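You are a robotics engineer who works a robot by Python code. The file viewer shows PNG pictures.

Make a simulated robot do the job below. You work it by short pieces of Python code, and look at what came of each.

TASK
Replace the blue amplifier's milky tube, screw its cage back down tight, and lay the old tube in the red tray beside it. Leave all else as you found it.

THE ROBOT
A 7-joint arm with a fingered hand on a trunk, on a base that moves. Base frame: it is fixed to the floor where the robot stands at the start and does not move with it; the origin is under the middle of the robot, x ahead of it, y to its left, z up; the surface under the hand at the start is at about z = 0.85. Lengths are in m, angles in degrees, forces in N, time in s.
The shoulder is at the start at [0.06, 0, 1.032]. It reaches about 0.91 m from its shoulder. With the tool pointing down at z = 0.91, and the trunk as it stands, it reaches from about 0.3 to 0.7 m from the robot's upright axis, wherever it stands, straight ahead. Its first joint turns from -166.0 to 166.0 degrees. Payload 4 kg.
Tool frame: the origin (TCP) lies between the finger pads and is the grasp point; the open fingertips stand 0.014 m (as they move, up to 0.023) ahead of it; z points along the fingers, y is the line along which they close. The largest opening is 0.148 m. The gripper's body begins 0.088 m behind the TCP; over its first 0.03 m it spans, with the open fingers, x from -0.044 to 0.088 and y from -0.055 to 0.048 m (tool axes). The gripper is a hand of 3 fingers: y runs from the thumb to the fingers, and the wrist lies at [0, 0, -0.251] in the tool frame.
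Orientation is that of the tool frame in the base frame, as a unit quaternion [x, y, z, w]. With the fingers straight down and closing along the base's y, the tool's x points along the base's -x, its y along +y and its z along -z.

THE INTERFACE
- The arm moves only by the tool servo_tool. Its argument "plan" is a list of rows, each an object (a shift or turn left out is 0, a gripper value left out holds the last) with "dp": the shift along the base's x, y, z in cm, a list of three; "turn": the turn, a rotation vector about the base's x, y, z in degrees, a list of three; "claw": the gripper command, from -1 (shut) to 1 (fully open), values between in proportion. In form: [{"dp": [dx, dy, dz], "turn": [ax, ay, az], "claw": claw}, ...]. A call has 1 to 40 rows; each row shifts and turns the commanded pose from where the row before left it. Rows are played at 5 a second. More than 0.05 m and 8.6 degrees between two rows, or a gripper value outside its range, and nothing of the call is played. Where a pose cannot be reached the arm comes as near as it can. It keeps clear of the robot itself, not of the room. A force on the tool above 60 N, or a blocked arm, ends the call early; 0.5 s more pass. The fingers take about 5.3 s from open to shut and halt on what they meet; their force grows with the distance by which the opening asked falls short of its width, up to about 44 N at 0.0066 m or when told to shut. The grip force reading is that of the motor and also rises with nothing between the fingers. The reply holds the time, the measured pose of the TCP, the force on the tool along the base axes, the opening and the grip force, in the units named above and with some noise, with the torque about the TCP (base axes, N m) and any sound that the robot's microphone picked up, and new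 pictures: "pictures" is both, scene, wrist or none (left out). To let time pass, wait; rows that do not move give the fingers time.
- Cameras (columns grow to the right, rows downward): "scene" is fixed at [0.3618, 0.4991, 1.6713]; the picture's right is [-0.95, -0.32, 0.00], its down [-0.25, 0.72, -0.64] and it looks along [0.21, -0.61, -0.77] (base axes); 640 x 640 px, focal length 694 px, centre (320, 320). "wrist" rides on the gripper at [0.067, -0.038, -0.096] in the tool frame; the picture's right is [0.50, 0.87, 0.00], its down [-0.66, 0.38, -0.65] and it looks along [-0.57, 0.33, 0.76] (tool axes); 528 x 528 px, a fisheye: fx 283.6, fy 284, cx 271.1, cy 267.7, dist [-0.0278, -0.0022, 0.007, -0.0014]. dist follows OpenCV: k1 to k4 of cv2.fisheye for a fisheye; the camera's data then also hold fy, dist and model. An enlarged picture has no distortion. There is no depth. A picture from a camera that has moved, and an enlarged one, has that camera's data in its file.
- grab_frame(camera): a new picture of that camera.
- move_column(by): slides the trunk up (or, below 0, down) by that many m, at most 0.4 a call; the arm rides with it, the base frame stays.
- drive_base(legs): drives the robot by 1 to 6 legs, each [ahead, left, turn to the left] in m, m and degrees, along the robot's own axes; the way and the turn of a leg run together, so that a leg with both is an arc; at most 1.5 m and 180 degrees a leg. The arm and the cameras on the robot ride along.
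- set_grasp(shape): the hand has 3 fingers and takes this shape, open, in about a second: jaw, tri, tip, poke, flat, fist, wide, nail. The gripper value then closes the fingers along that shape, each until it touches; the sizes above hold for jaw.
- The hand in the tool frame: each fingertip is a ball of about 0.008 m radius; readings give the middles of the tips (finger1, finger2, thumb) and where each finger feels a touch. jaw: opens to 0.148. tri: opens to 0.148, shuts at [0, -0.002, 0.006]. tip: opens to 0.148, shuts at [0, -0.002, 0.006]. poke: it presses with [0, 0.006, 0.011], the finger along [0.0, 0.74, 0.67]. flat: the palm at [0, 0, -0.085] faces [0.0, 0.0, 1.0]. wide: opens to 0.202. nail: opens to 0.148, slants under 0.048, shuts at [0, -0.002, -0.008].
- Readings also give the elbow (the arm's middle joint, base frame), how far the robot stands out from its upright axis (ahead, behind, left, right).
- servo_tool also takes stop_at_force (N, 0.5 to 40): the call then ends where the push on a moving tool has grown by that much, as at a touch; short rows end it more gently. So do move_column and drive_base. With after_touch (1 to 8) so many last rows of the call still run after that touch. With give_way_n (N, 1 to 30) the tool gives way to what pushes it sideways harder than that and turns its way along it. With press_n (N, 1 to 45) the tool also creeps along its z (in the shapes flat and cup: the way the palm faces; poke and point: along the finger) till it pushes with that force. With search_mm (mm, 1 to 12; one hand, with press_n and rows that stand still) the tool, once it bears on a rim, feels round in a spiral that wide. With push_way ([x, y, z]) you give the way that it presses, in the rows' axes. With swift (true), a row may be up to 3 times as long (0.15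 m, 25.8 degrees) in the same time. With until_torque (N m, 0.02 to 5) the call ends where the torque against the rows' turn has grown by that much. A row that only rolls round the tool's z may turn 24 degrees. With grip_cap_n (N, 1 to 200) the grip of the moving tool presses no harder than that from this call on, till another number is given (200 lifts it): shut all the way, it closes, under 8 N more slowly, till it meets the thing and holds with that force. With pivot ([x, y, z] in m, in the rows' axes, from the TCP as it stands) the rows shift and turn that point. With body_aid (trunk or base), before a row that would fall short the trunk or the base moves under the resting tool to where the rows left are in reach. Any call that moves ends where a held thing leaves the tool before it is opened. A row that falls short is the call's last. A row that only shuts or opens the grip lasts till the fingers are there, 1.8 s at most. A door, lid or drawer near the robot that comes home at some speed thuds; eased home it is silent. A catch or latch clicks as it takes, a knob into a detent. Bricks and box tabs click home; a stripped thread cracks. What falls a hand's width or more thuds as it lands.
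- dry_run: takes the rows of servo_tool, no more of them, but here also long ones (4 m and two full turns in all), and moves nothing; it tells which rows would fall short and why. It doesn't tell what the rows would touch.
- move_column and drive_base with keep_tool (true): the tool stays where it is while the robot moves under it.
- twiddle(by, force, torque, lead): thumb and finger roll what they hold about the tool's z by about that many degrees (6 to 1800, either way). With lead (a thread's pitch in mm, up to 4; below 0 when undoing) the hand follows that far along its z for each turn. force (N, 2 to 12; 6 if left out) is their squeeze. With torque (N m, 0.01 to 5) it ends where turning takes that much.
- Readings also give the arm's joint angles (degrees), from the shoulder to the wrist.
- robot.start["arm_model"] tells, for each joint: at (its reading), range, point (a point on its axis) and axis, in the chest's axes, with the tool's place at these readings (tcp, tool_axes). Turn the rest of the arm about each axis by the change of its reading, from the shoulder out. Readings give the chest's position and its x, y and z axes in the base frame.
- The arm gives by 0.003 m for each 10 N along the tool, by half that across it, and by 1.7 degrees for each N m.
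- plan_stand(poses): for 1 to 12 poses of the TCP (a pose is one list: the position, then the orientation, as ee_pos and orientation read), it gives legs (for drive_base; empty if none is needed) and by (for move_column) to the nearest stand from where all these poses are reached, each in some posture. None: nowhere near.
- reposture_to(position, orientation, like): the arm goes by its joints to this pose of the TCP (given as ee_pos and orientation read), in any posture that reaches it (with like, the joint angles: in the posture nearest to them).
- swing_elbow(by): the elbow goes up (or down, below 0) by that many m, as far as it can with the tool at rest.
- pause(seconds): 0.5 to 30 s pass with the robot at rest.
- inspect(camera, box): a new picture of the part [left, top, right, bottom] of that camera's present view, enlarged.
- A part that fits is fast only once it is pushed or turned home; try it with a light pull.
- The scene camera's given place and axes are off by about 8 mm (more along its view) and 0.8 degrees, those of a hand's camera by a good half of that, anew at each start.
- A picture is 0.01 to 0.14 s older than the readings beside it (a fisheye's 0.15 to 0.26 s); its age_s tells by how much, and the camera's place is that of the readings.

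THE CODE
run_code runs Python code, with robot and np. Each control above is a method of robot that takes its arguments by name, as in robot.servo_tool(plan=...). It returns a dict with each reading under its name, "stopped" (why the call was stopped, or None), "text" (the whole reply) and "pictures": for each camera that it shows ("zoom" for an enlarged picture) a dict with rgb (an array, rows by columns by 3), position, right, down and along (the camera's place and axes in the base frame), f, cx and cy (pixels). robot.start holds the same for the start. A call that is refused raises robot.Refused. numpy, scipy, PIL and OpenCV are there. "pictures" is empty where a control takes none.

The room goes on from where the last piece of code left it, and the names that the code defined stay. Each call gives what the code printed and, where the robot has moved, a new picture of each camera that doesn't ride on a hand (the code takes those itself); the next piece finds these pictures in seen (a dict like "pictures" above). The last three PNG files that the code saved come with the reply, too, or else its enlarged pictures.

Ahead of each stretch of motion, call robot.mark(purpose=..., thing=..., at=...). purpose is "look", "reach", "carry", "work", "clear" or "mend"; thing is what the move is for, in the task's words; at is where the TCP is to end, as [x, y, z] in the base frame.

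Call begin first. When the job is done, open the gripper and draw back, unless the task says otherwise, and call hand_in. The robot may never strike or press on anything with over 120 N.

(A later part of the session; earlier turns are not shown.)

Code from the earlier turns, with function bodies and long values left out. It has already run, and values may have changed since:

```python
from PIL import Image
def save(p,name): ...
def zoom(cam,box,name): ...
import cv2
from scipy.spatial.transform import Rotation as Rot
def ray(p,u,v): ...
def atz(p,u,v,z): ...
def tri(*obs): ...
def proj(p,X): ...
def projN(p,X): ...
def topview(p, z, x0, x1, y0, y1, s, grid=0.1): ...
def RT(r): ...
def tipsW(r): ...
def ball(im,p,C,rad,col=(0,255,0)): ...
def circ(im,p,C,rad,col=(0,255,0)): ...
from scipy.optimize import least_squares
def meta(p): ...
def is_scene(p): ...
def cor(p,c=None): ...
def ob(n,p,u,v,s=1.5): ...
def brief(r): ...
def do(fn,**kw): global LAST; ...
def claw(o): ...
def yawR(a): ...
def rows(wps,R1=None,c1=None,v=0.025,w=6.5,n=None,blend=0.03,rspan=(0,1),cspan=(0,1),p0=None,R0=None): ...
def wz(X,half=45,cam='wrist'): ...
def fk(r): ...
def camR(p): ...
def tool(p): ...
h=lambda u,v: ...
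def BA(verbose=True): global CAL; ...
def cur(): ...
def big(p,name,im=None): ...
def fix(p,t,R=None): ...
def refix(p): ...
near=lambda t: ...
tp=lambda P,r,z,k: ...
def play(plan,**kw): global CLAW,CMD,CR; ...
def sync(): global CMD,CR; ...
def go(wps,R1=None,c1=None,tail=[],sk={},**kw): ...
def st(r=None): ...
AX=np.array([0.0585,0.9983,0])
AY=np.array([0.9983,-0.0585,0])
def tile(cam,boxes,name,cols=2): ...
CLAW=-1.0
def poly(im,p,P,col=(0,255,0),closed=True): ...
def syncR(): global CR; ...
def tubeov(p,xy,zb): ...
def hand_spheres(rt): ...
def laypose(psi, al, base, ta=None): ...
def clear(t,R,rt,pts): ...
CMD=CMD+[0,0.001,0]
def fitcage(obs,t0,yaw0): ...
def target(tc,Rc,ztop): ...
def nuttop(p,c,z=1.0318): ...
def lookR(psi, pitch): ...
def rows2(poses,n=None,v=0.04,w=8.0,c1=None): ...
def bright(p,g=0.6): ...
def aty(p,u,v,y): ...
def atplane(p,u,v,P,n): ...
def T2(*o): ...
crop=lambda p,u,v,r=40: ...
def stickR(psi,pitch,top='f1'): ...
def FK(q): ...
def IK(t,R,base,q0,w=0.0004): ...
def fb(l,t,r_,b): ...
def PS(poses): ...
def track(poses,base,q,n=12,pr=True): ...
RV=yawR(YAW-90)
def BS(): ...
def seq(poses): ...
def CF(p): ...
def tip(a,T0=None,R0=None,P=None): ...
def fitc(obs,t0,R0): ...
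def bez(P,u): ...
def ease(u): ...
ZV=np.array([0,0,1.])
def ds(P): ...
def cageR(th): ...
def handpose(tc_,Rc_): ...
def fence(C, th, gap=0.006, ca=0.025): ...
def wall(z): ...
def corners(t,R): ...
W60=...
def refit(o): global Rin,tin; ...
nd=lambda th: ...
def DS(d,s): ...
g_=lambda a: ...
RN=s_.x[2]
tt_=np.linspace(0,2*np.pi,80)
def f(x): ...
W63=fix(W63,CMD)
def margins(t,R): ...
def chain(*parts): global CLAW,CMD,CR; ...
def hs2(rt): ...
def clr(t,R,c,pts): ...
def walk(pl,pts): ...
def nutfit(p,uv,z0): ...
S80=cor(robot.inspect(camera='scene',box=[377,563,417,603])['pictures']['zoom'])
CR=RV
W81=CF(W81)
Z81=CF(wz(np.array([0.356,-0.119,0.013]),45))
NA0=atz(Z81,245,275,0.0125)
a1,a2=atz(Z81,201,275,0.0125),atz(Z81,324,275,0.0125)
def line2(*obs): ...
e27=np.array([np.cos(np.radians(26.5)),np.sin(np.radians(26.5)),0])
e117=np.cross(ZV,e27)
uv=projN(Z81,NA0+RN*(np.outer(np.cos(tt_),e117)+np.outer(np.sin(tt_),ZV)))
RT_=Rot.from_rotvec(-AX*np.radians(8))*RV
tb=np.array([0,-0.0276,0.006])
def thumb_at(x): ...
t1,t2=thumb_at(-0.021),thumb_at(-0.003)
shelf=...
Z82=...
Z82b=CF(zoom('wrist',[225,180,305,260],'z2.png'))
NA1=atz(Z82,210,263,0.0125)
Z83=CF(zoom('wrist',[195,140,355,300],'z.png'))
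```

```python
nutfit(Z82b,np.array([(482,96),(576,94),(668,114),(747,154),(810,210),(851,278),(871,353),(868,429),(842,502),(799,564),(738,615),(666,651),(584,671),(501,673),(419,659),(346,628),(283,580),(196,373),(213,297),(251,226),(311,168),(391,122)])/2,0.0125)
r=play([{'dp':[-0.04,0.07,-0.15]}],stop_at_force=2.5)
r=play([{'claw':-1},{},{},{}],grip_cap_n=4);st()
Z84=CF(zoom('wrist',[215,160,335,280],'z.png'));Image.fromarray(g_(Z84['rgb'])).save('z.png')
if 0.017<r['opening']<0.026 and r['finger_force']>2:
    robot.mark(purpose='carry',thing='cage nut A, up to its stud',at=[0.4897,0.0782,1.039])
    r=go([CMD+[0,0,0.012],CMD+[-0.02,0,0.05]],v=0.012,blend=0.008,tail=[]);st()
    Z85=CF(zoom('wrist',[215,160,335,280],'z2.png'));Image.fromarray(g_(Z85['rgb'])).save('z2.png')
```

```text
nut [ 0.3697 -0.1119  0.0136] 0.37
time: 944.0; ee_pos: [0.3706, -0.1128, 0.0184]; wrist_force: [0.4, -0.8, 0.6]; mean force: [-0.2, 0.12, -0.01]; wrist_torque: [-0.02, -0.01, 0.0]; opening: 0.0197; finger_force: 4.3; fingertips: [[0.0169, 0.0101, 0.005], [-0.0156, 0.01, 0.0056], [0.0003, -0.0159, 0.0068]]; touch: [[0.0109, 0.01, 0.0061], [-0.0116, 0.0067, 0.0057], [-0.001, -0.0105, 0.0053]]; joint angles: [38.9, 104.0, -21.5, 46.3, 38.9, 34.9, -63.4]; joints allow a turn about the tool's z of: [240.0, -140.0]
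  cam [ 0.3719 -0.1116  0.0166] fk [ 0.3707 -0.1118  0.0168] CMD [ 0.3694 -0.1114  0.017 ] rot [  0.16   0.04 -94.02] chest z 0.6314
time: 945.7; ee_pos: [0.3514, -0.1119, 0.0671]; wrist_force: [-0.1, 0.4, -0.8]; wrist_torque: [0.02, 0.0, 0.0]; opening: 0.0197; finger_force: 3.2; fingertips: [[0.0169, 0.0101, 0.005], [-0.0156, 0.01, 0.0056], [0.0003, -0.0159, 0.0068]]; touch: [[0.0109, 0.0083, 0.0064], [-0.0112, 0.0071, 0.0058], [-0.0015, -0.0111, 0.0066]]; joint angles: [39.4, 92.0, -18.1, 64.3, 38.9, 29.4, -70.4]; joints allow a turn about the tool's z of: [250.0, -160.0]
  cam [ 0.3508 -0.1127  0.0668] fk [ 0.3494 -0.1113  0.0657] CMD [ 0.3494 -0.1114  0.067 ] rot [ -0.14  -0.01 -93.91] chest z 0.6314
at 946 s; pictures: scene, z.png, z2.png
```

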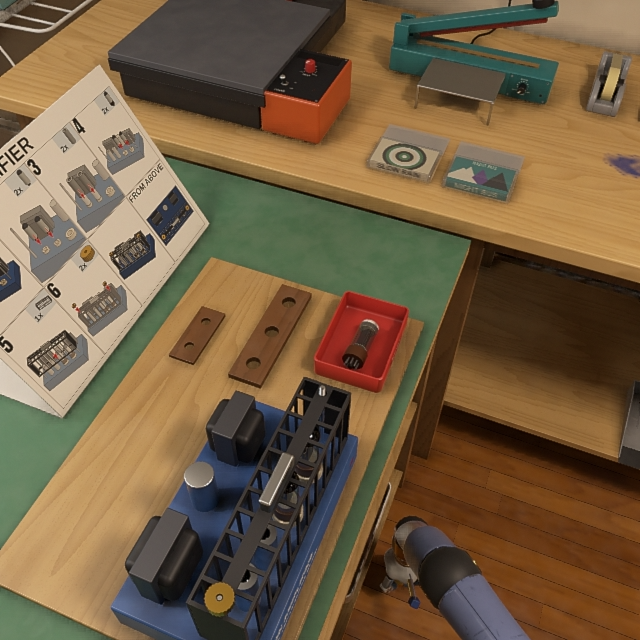

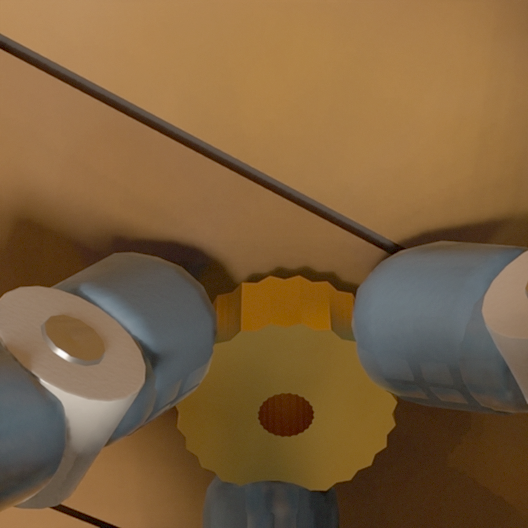

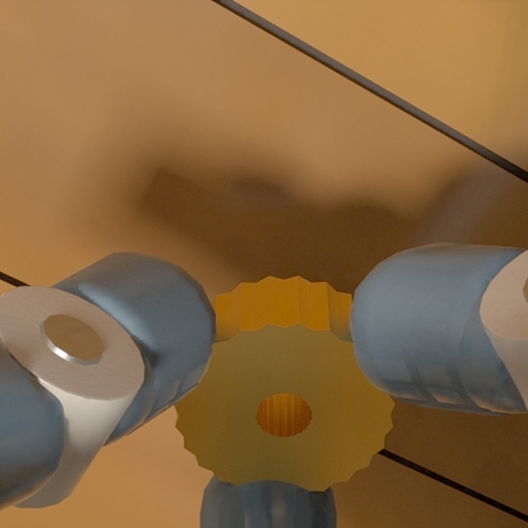

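```python
RA=yawR(15)
pl=rows([[0.325,-0.09,0.2],[0.32,0.03,0.67]],R1=RA,p0=CMD,R0=CR,v=0.028,rspan=(0.3,1))
d_=robot.dry_run(plan=pl)['text'];print(len(pl),d_)
if d_.startswith('every'):
    r=play(pl);print(r['stopped'],r['opening'],r['finger_force'])
    if not r['stopped']:
        r=do('move_column',by=0.4);print(r['stopped'],r['opening']);sync();CR=RA
        S86=cor(robot.inspect(camera='scene',box=[297,370,347,420])['pictures']['zoom']);save(S86,'a.png')
        if not r['stopped']:
            r=go([[0.4897,0.0775,1.070]],v=0.022);st()
            Z86=CF(zoom('wrist',[215,160,335,280],'z2.png'));Image.fromarray(cv2.resize(g_(Z86['rgb']),None,fx=2,fy=2,interpolation=cv2.INTER_CUBIC)).save('z2.png')
            S87=cor(robot.inspect(camera='scene',box=[287,345,357,415])['pictures']['zoom']);Image.fromarray(g_(S87['rgb'])).save('s.png')
```

```text
33 every row is in reach
fingertips at the last pose, as now bent (base frame): [[0.303, 0.034, 0.666], [0.335, 0.042, 0.665], [0.326, 0.013, 0.665]]
None 0.0197 4.4
None 0.0188
time: 960.3; ee_pos: [0.4912, 0.0765, 1.0709]; wrist_force: [0.8, 0.5, -0.5]; wrist_torque: [0.03, 0.02, -0.02]; opening: 0.0188; finger_force: 3.8; fingertips: [[0.0169, 0.0101, 0.005], [-0.0156, 0.01, 0.0056], [-0.0007, -0.017, 0.007]]; touch: [[0.011, 0.0097, 0.0058], [-0.0108, 0.0066, 0.0055], [-0.0023, -0.0106, 0.006]]; joint angles: [18.0, 25.6, -8.6, 70.6, 3.5, 84.0, -131.1]; joints allow a turn about the tool's z of: [330.0, -50.0]
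  cam [0.4899 0.0768 1.0722] fk [0.489  0.0778 1.0706] CMD [0.4897 0.0775 1.07  ] rot [-0.17  0.17 14.48] chest z 1.0315
at 960 s; pictures: scene, a.png, z2.png, s.png
```

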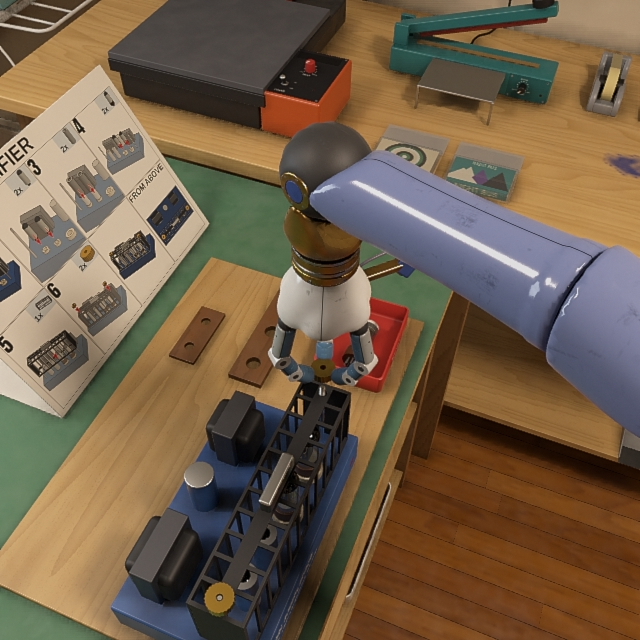

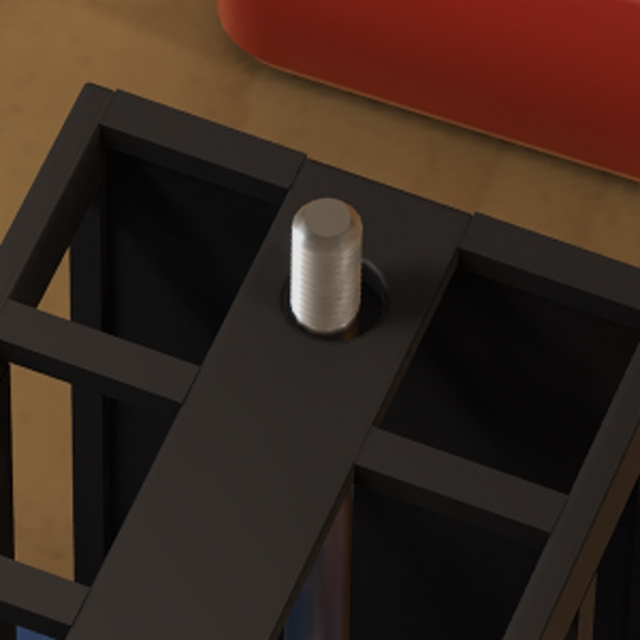

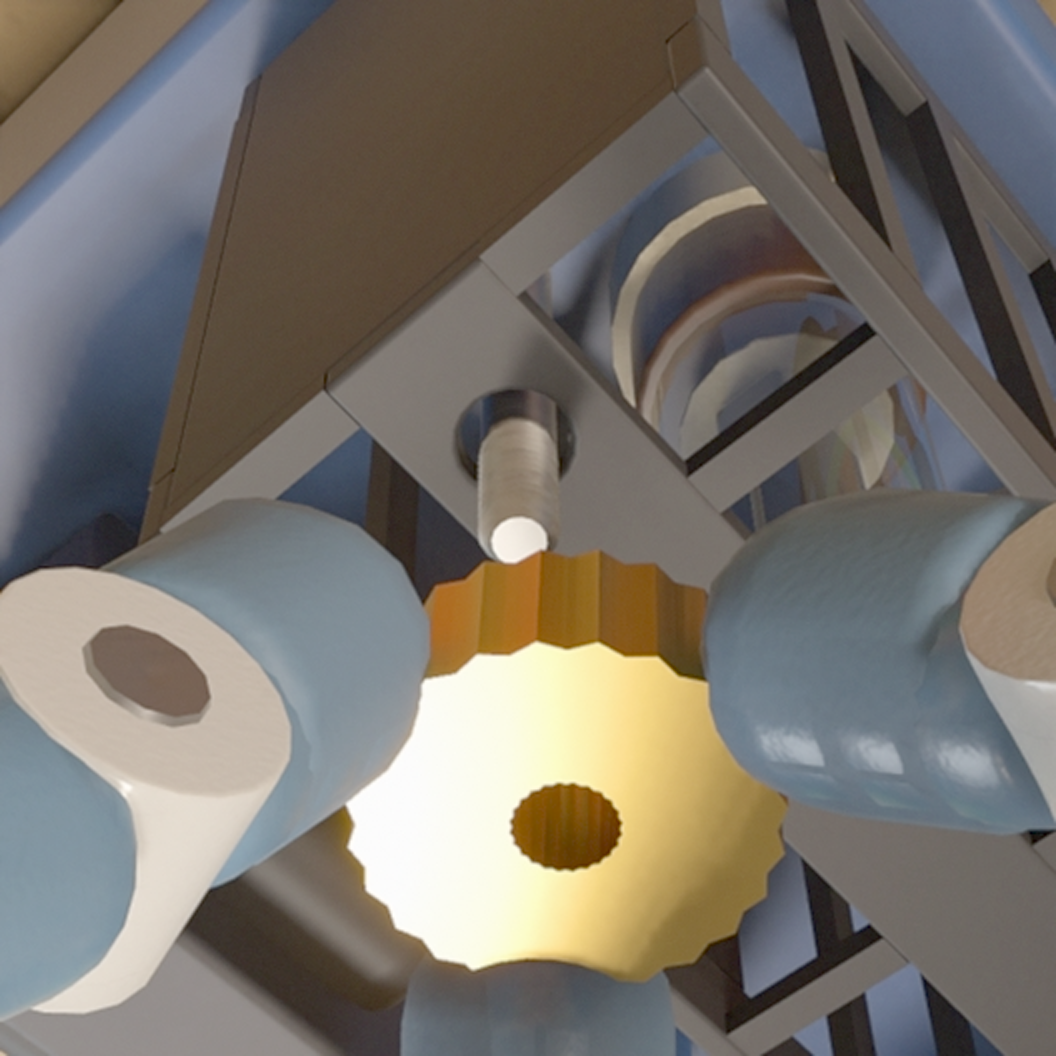

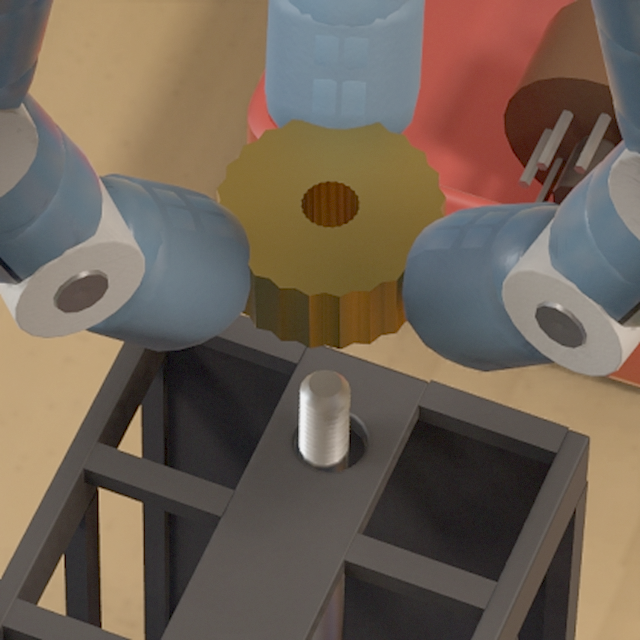

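```python
nt=tri((Z86,566/2-.25,826/2-.25),(S87,331,204));stt=tri((Z86,519/2-.25,541/2-.25),(S87,325,384));print(nt,stt)
OW=np.array([(481,653),(538,641),(599,642),(658,656),(783,855),(765,897),(735,934),(694,963),(645,981),(474,971),(394,929),(365,889),(348,847)])/2-.25
OS=np.array([(294,120),(382,124),(409,136),(429,154),(441,176),(446,198),(218,194),(226,169),(241,148),(265,131),(281,287),(310,294),(340,295),(370,289),(254,275)])
def f(x):
    n_=np.array([x[3],x[4],1]);n_/=np.linalg.norm(n_);out=[]
    for p,O in ((Z86,OW),(S87,OS)):
        for u,v in O:
            o,d=ray(p,u,v);X=o+d*((x[:3]-o)@n_)/(d@n_);out.append((np.linalg.norm(X-x[:3])-x[5])*1000)
    return np.array(out)
s_=least_squares(f,np.r_[nt[0],0,0,RN]);print(s_.x,np.degrees(s_.x[3:5]),np.abs(s_.fun).max())
# tilt from the knurl's edges
A=[]
for p,a,b in ((Z86,(269,320.5),(270.5,275)),(Z86,(299.5,321),(299.5,274.5)),(Z86,(329,328),(328,282)),(S87,(310,294),(309,346)),(S87,(340,295),(339,348))):
    n_=np.cross(ray(p,*a)[1],ray(p,*b)[1]);A.append(n_/np.linalg.norm(n_))
v_=np.linalg.svd(np.array(A))[2][-1];v_=v_*np.sign(v_[2]);print(np.degrees(v_[:2]))
```

```text
(array([0.4889, 0.0786, 1.068 ]), [0.0004870410163177947, 0.0004870410163177196]) (array([0.4907, 0.0782, 1.0319]), [0.001100167246500876, 0.0011001672465008024])
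[ 0.489   0.0783  1.068   0.0571 -0.0224  0.0133] [ 3.273  -1.2826] 0.7598008940774281
[ 0.578  -1.7048]
at 960 s; pictures: none, as the robot has not moved
```

```python
def vxy(*obs):
    A=[];b=[]
    for p,u,v in obs:
        o,d=ray(p,u,v);n_=np.array([-d[1],d[0]]);n_/=np.linalg.norm(n_);A.append(n_);b.append(n_@o[:2])
    return np.linalg.solve(A,b)
nxy=vxy((Z86,282.75,412.75),(S87,331,204));sxy=vxy((Z86,259.25,270.25),(S87,325,384));e=sxy-(nxy+[-0.0004,0.0003]);print(nxy,sxy,e)
r=play([{'dp':[e[0]*50,e[1]*50,-0.4]},{'dp':[e[0]*50,e[1]*50,-0.7]},{'dp':[0,0,-0.6]}]+[{'dp':[0,0,-0.1]}]*12,stop_at_force=1.8);st()
Z88=CF(zoom('wrist',[215,160,335,280],'z2.png'))
S88=cor(robot.inspect(camera='scene',box=[287,345,357,415])['pictures']['zoom']);Image.fromarray(g_(S88['rgb'])).save('s.png')
```

```text
[0.4891 0.0793] [0.4903 0.0765] [ 0.0016 -0.0031]
time: 963.5; ee_pos: [0.4899, 0.0733, 1.0474]; wrist_force: [0.0, 0.8, -0.8]; wrist_torque: [0.02, -0.03, 0.0]; opening: 0.0197; finger_force: 4.2; fingertips: [[0.0169, 0.0101, 0.005], [-0.0156, 0.01, 0.0056], [0.0003, -0.0162, 0.0059]]; touch: [[0.0112, 0.007, 0.0058], [-0.0114, 0.0066, 0.0057], [-0.0007, -0.0113, 0.0061]]; joint angles: [18.3, 26.1, -8.4, 74.0, 3.6, 80.0, -131.4]; joints allow a turn about the tool's z of: [330.0, -50.0]; stopped in row 13: the force on the tool changed by as much as was asked; the commanded pose now lies on the row's line, as far along as the tool got
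  cam [0.4923 0.0744 1.0476] fk [0.4902 0.075  1.0469] CMD [0.4907 0.0744 1.0472] rot [-0.13  0.08 14.44] chest z 1.0314
at 963 s; pictures: scene, z2.png, s.png
```

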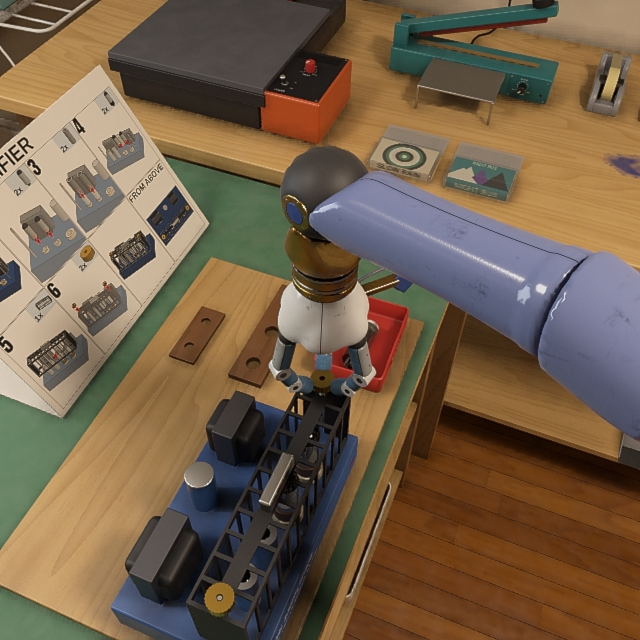

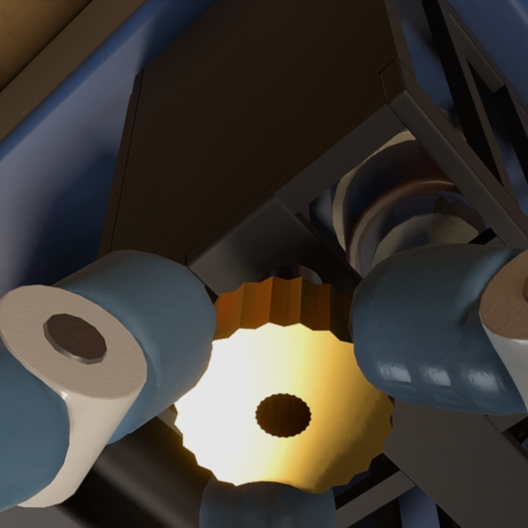

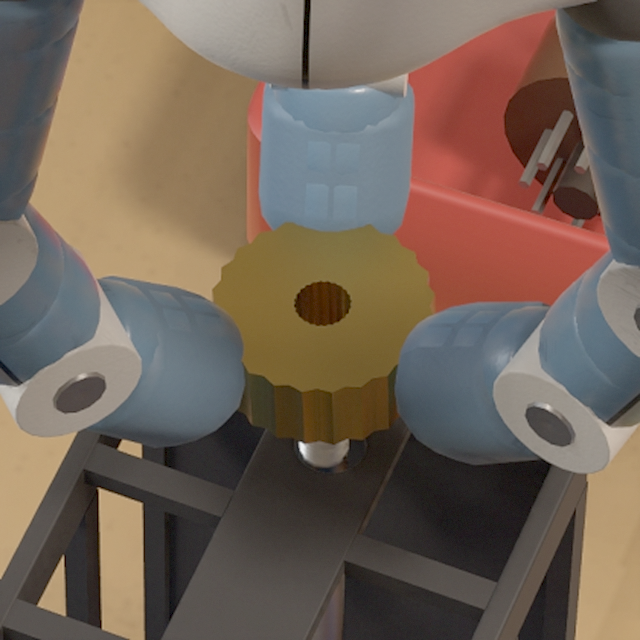

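```python
print(atz(S88,323,303,1.044),atz(S87,325,384,1.031),atz(S87,331,440,1.0185))
print(tri((Z88,283.5,415),(S88,323,303)))
print(atz(Z88,283.5,415,1.044),atz(Z88,402,91,1.0185),atz(Z86,353,33,1.0185),atz(Z86,259.25,270.25,1.031),atz(Z88,274,197,1.0185),atz(Z86,240.5,129,1.0185),atz(Z88,188,266,1.0185),atz(Z86,164,195,1.0185))
```

```text
[0.491  0.0756 1.044 ] [0.4898 0.078  1.031 ] [0.4891 0.0773 1.0185]
(array([0.4904, 0.0762, 1.0445]), [0.0004827886254180256, 0.00048278862541798774])
[0.4902 0.0765 1.044 ] [0.4597 0.0658 1.0185] [0.4627 0.0667 1.0185] [0.4922 0.0785 1.031 ] [0.4801 0.0649 1.0185] [0.4831 0.0655 1.0185] [0.4952 0.064  1.0185] [0.4985 0.0647 1.0185]
at 963 s; pictures: none, as the robot has not moved
```

```python
r=play([{'dp':[-0.025,0.045,0]}]*4+[{}]*10,press_n=2);st()
Z89=CF(zoom('wrist',[215,160,335,280],'z2.png'))
S89=cor(robot.inspect(camera='scene',box=[287,345,357,415])['pictures']['zoom']);Image.fromarray(g_(S89['rgb'])).save('s.png')
```

```text
time: 966.5; ee_pos: [0.492, 0.0748, 1.0391]; wrist_force: [0.2, 0.2, 2.1]; mean force: [-0.49, -0.13, -0.42]; wrist_torque: [0.0, -0.01, -0.02]; opening: 0.0196; finger_force: 4.1; fingertips: [[0.0163, 0.0098, 0.006], [-0.0156, 0.01, 0.0056], [0.0003, -0.0162, 0.0059]]; touch: [[0.0114, 0.0089, 0.0053], [-0.0119, 0.0075, 0.0059], [-0.0002, -0.01, 0.0068]]; joint angles: [18.1, 26.1, -8.3, 75.7, 3.5, 78.4, -131.3]; joints allow a turn about the tool's z of: [340.0, -50.0]
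  cam [0.491  0.0761 1.0391] fk [0.4895 0.0768 1.0374] CMD [0.4905 0.0761 1.0383] rot [-0.28 -0.01 14.49] chest z 1.0315
at 967 s; pictures: scene, z2.png, s.png
```

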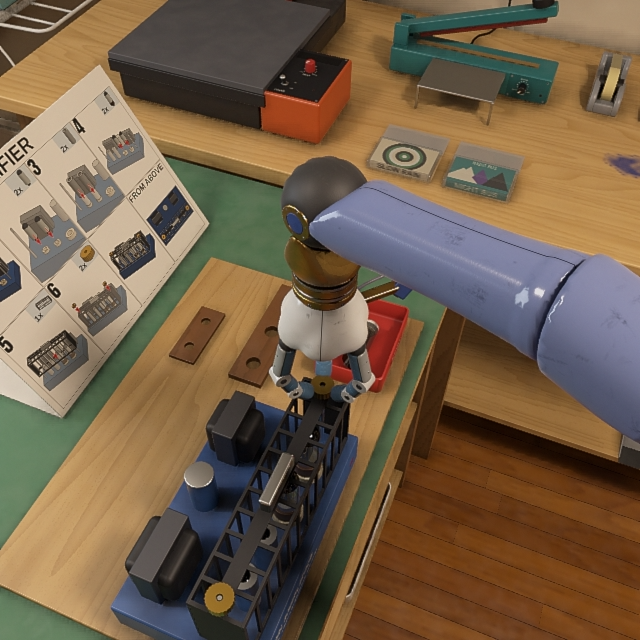

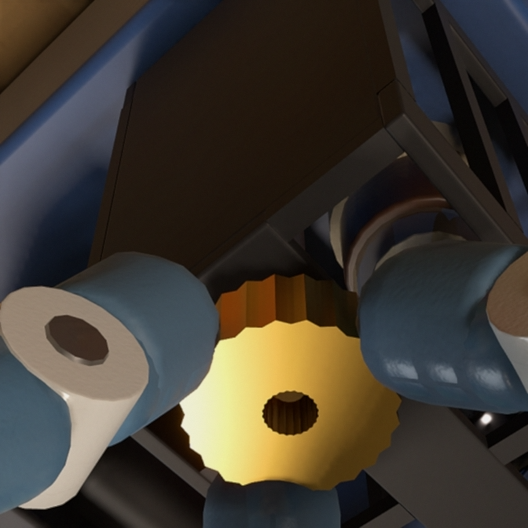

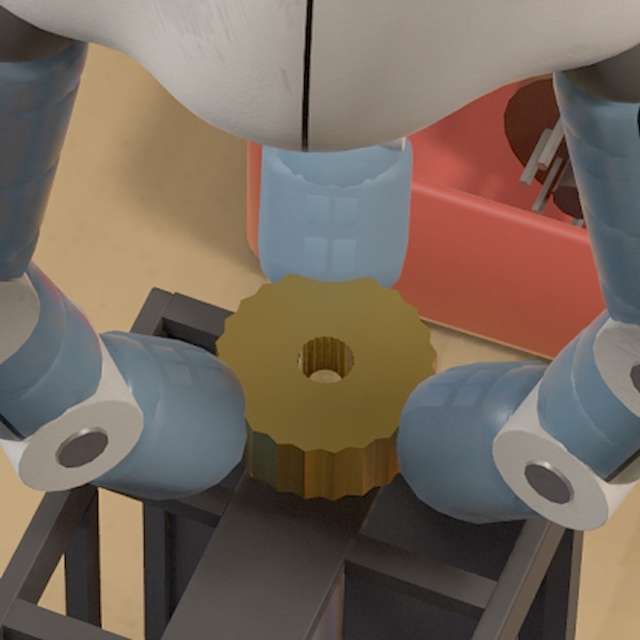

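```python
robot.mark(purpose='work',thing='cage nut A: screw it down',at=[0.4897,0.0778,1.035])
r=do('twiddle',by=1080,lead=1.0,force=4);syncR();st()
Z90=CF(zoom('wrist',[215,160,335,280],'z2.png'))
S90=cor(robot.inspect(camera='scene',box=[287,345,357,415])['pictures']['zoom']);Image.fromarray(g_(S90['rgb'])).save('s.png')
```

```text
time: 1017.4; ee_pos: [0.4892, 0.078, 1.0343]; wrist_force: [-0.1, 0.2, -0.3]; mean force: [-0.34, -0.4, -0.46]; wrist_torque: [0.03, 0.0, 0.01]; opening: 0.0281; finger_force: 0.1; fingertips: [[0.0192, 0.0116, 0.0065], [-0.0196, 0.0105, 0.0048], [-0.0003, -0.0222, 0.0062]]; joint angles: [8.7, 27.7, -22.1, 75.7, 9.8, 79.2, 44.7]; fingers rolled: 1080.0; strokes: 7
  cam [0.4905 0.0781 1.0341] fk [0.4894 0.0793 1.0332] CMD [0.4896 0.0786 1.0337] rot [  -1.29    0.06 -165.7 ] chest z 1.0315
at 1017 s; pictures: scene, z2.png, s.png
```

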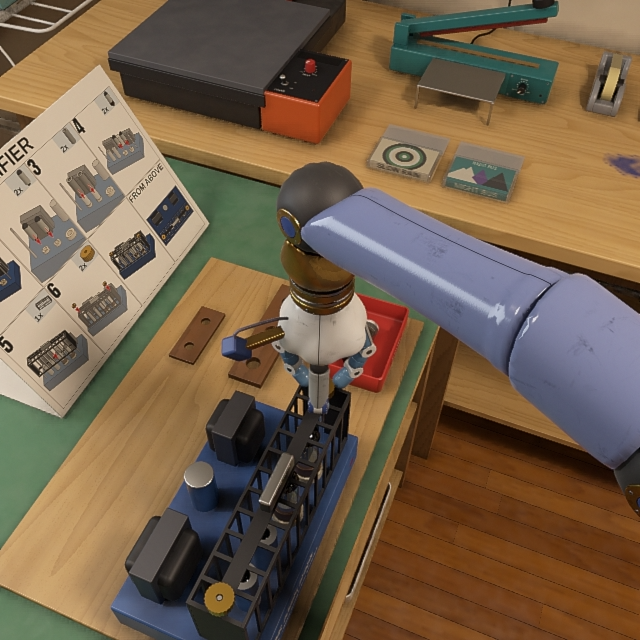

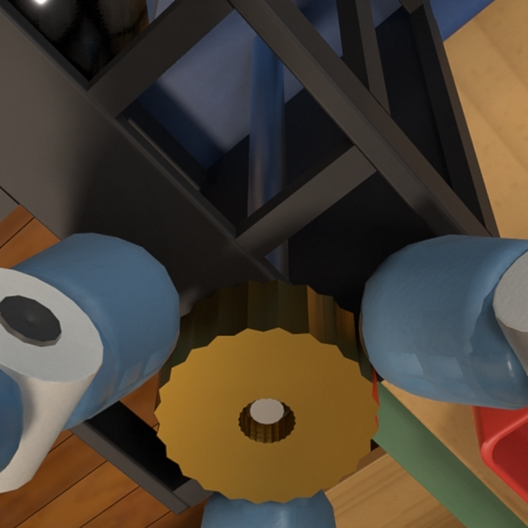

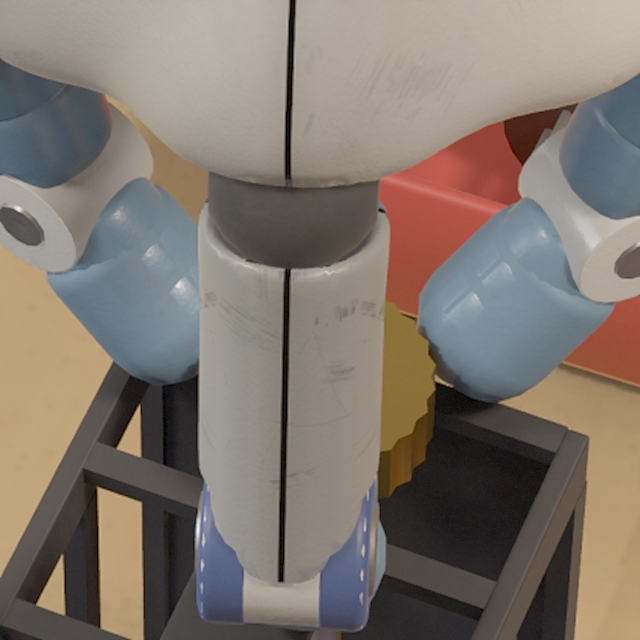

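```python
r=play([{'dp':[0.0,-0.04,0.3],'turn':(yawR(-165.7)*CR.inv()).as_rotvec(degrees=True).tolist()}],grip_cap_n=24)
r=do('twiddle',by=720,lead=1.0,force=12,torque=0.2);syncR();st()
Z91=CF(zoom('wrist',[215,160,335,280],'z2.png'))
```

```text
time: 1051.0; ee_pos: [0.4901, 0.0795, 1.0334]; wrist_force: [0.5, -0.2, -0.1]; mean force: [-0.18, 0.14, 0.2]; wrist_torque: [0.0, -0.03, -0.02]; opening: 0.029; finger_force: 0.0; fingertips: [[0.0192, 0.0116, 0.0065], [-0.0196, 0.0125, 0.0063], [-0.0002, -0.0229, 0.0057]]; joint angles: [-5.5, 31.3, -44.9, 77.3, 21.8, 80.1, 143.5]; fingers rolled: 470.0; strokes: 5; stopped: the twist at the wrist rose to the torque asked for
  cam [0.4892 0.0778 1.0335] fk [0.4881 0.0805 1.0322] CMD [0.4889 0.0796 1.0328] rot [-0.01 -0.01 87.09] chest z 1.0315
at 1051 s; pictures: scene, z2.png
```

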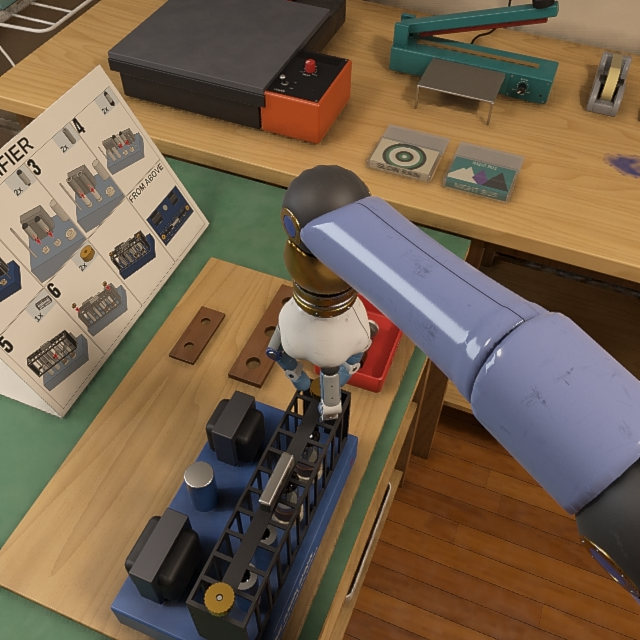

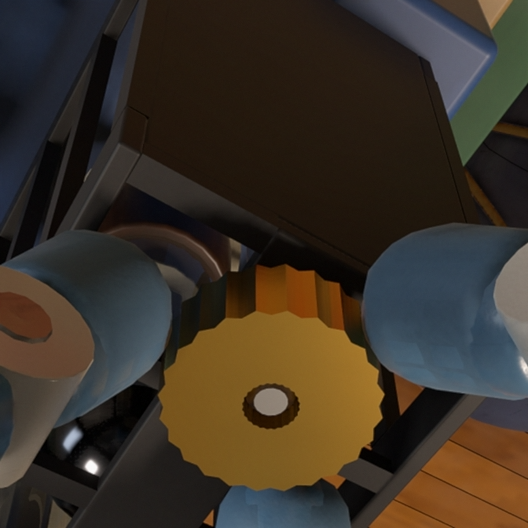

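```python
r=go([[0.4893,0.0788,1.0352]],R1=yawR(112),n=4)
r=play([{'claw':-1},{},{},{},{},{}],grip_cap_n=22);st()
Z92=CF(zoom('wrist',[215,160,335,280],'z.png'))
r=play([{'turn':[0,0,-1.5]}]*26,until_torque=0.22);syncR();st()
Z93=CF(zoom('wrist',[215,160,335,280],'z2.png'))
Image.fromarray(np.hstack([nuttop(p,[0.4897,0.078]) for p in (Z92,Z93)])).save('t.png')
```

```text
time: 1055.2; ee_pos: [0.4891, 0.0792, 1.0354]; wrist_force: [-2.6, -2.7, 0.2]; mean force: [-0.09, -0.7, 0.34]; wrist_torque: [-0.05, -0.03, 0.0]; opening: 0.0204; finger_force: 22.0; fingertips: [[0.0151, 0.0098, 0.0055], [-0.0143, 0.0083, 0.0048], [-0.0005, -0.0159, 0.0047]]; touch: [[0.0117, 0.0061, 0.0066], [-0.0104, 0.0046, 0.0057], [-0.0008, -0.0134, 0.0049]]; joint angles: [-2.4, 29.9, -39.7, 76.9, 18.8, 79.8, 120.8]; joints allow a turn about the tool's z of: [70.0, -310.0]
  cam [0.4902 0.0779 1.0353] fk [0.488  0.0796 1.0343] CMD [0.4893 0.0788 1.0352] rot [  0.08   0.12 112.03] chest z 1.0314
time: 1059.0; ee_pos: [0.4886, 0.0797, 1.0352]; wrist_force: [-2.9, 0.2, 0.3]; wrist_torque: [0.0, -0.03, 0.24]; opening: 0.0204; finger_force: 21.6; fingertips: [[0.0151, 0.0079, 0.0057], [-0.0117, 0.009, 0.0048], [-0.0002, -0.018, 0.0042]]; touch: [[0.0108, 0.005, 0.0053], [-0.0095, 0.0064, 0.0043], [0.0, -0.0131, 0.0049]]; joint angles: [-4.3, 30.8, -42.9, 77.0, 20.6, 80.2, 135.5]; joints allow a turn about the tool's z of: [60.0, -330.0]; stopped in row 12: the torque grew by the amount asked; the commanded pose is now the measured one
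  cam [0.4882 0.08   1.0352] fk [0.4877 0.0804 1.0334] CMD [0.488  0.0801 1.0343] rot [ 0.05  0.12 95.97] chest z 1.0315
at 1059 s; pictures: scene, z.png, z2.png, t.png
```

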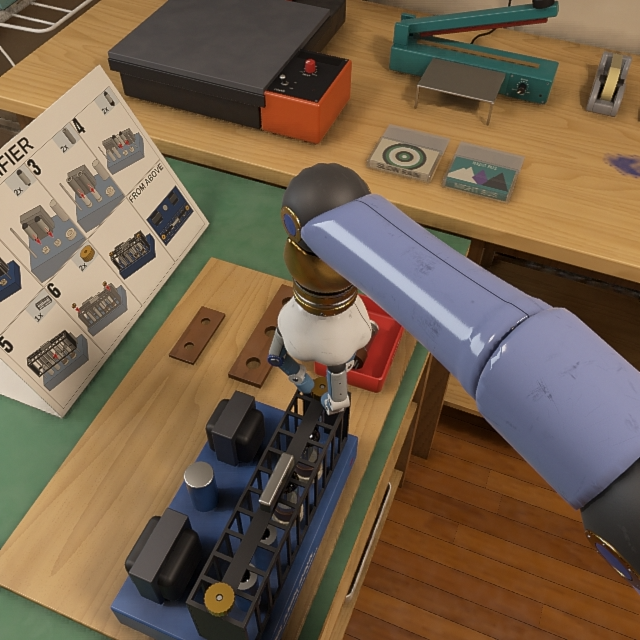

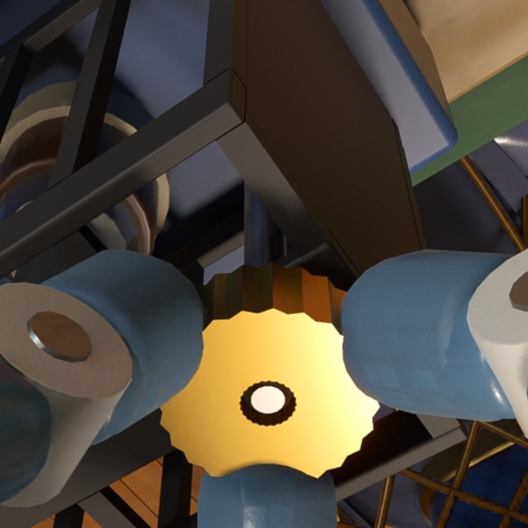

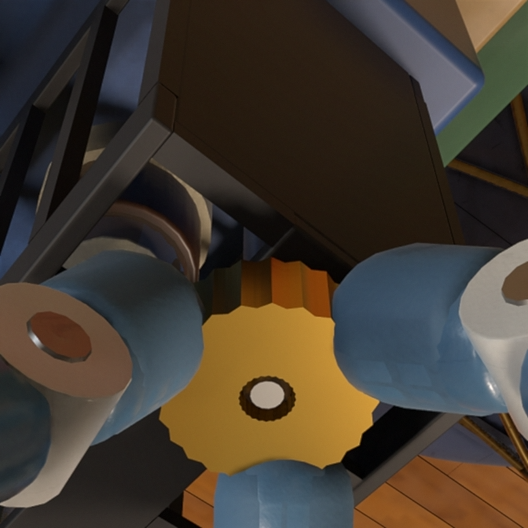

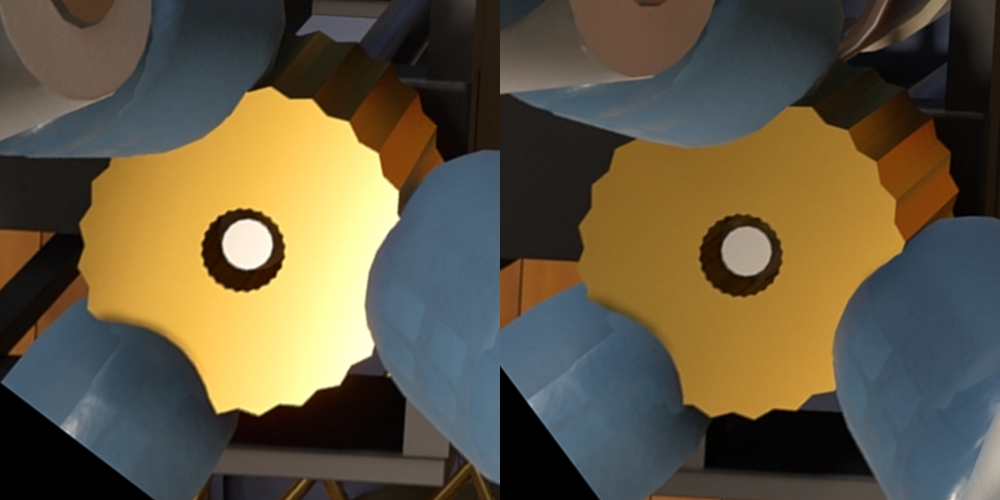

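```python
robot.mark(purpose='clear',thing='amplifier',at=[0.33,-0.1,1.13])
r=play([{'claw':claw(0.045)}])
r=go([CMD+[0,0,0.07],[0.33,-0.10,1.13]],R1=yawR(150),rspan=(0.3,1),c1=1,cspan=(0.2,1),v=0.022,blend=0.03,tail=[{},{},{}]);st()
SF=robot.grab_frame(camera='scene')['pictures']['scene']
Image.fromarray(np.hstack([robot.start['pictures']['scene']['rgb'],SF['rgb']])).save('a.png')
zz=tile('scene',[[280,360,370,450],[175,550,265,640],[305,285,415,395],[235,415,355,535]],'t.png',2)
WF=robot.grab_frame(camera='wrist')['pictures']['wrist']
```

```text
time: 1064.9; ee_pos: [0.3325, -0.1011, 1.131]; wrist_force: [0.4, -0.4, -0.9]; mean force: [-0.08, -0.04, 0.08]; wrist_torque: [0.02, -0.01, 0.0]; opening: 0.148; finger_force: 0.1; fingertips: [[0.0712, 0.0409, 0.0063], [-0.0708, 0.0414, 0.006], [0.0, -0.0822, 0.0057]]; joint angles: [29.4, 26.9, -37.0, 62.9, 16.0, 95.0, 58.1]; joints allow a turn about the tool's z of: [130.0, -240.0]
  cam [ 0.333  -0.1007  1.1316] fk [ 0.3305 -0.101   1.1293] CMD [ 0.33 -0.1   1.13] rot [ -0.14  -0.38 149.54] chest z 1.0315
at 1065 s; pictures: scene, a.png, t.png
```

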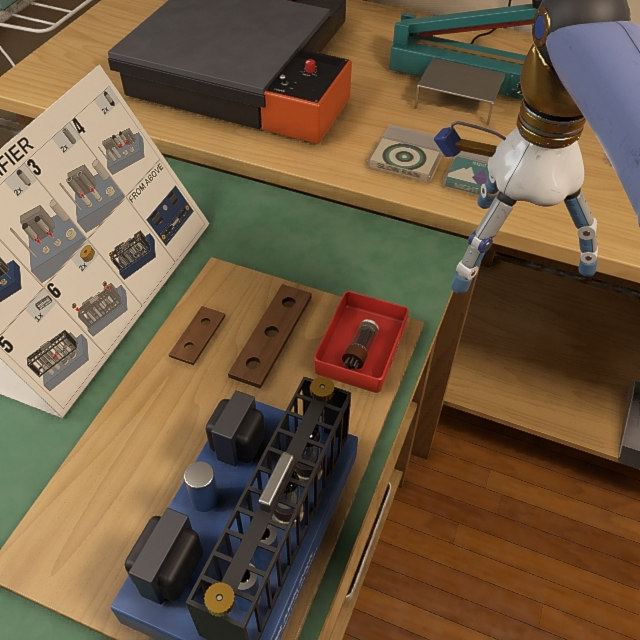

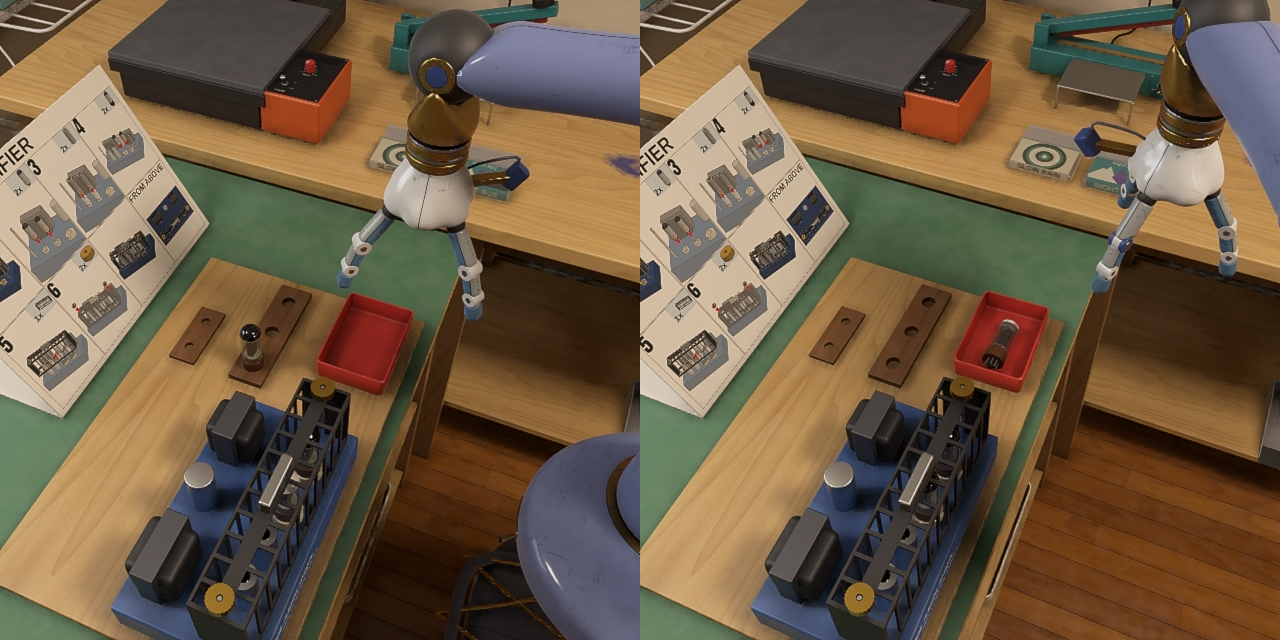

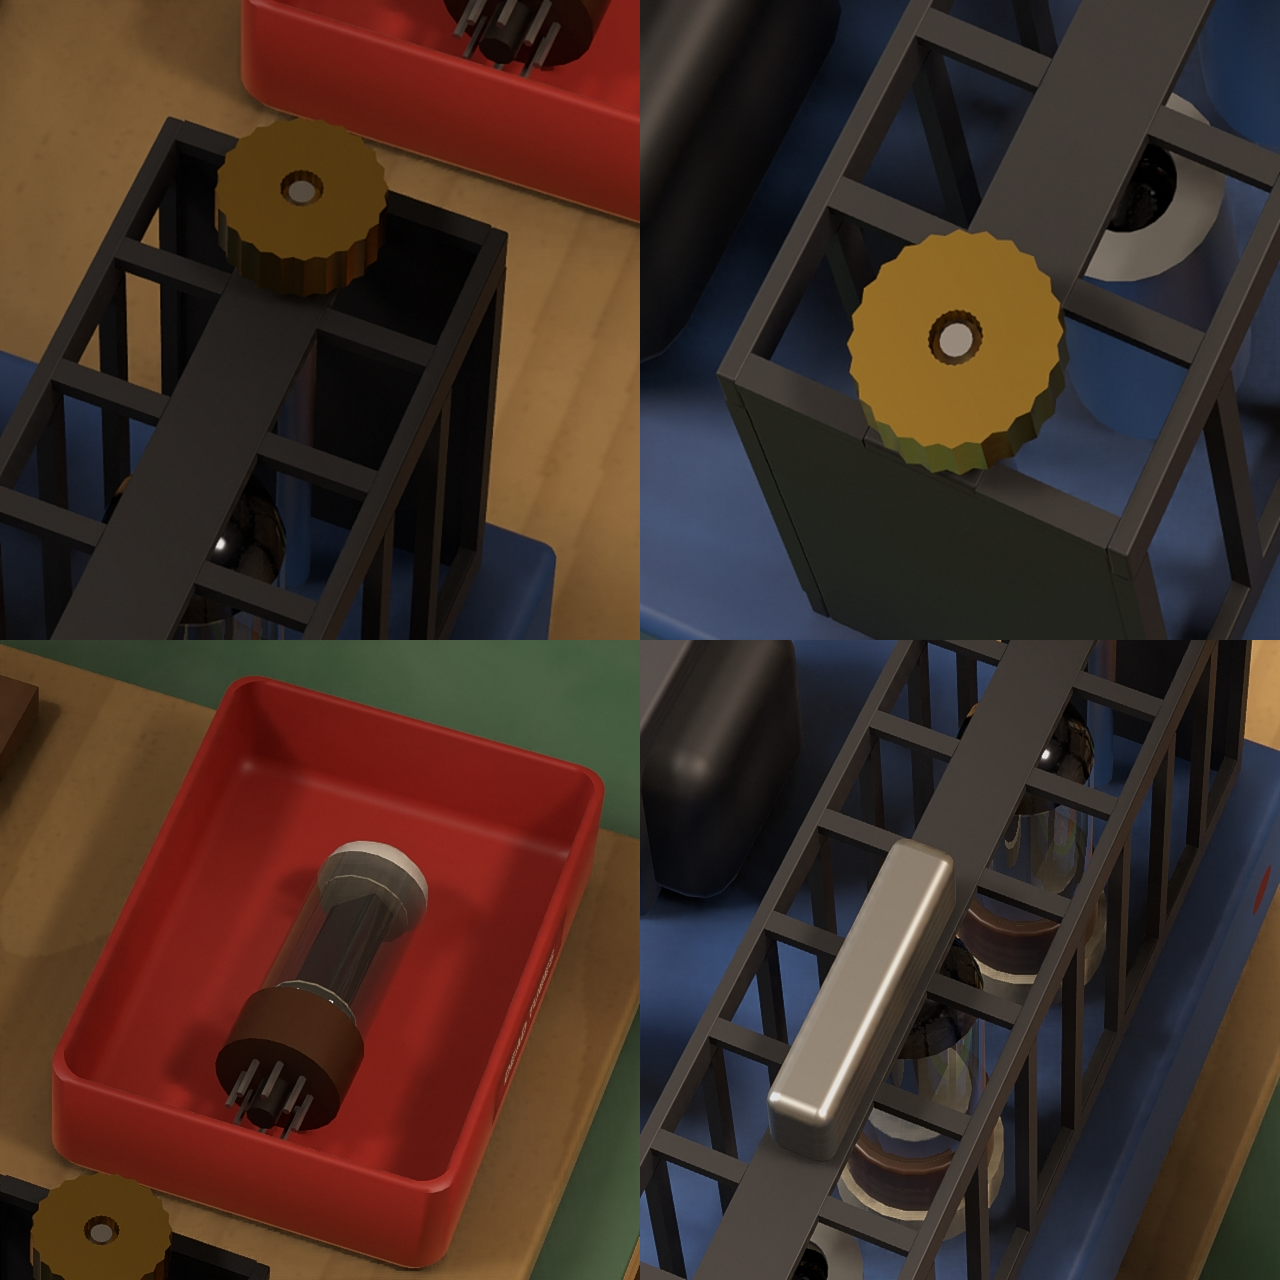

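Request:
hand_in()

```text
Handed in.
```

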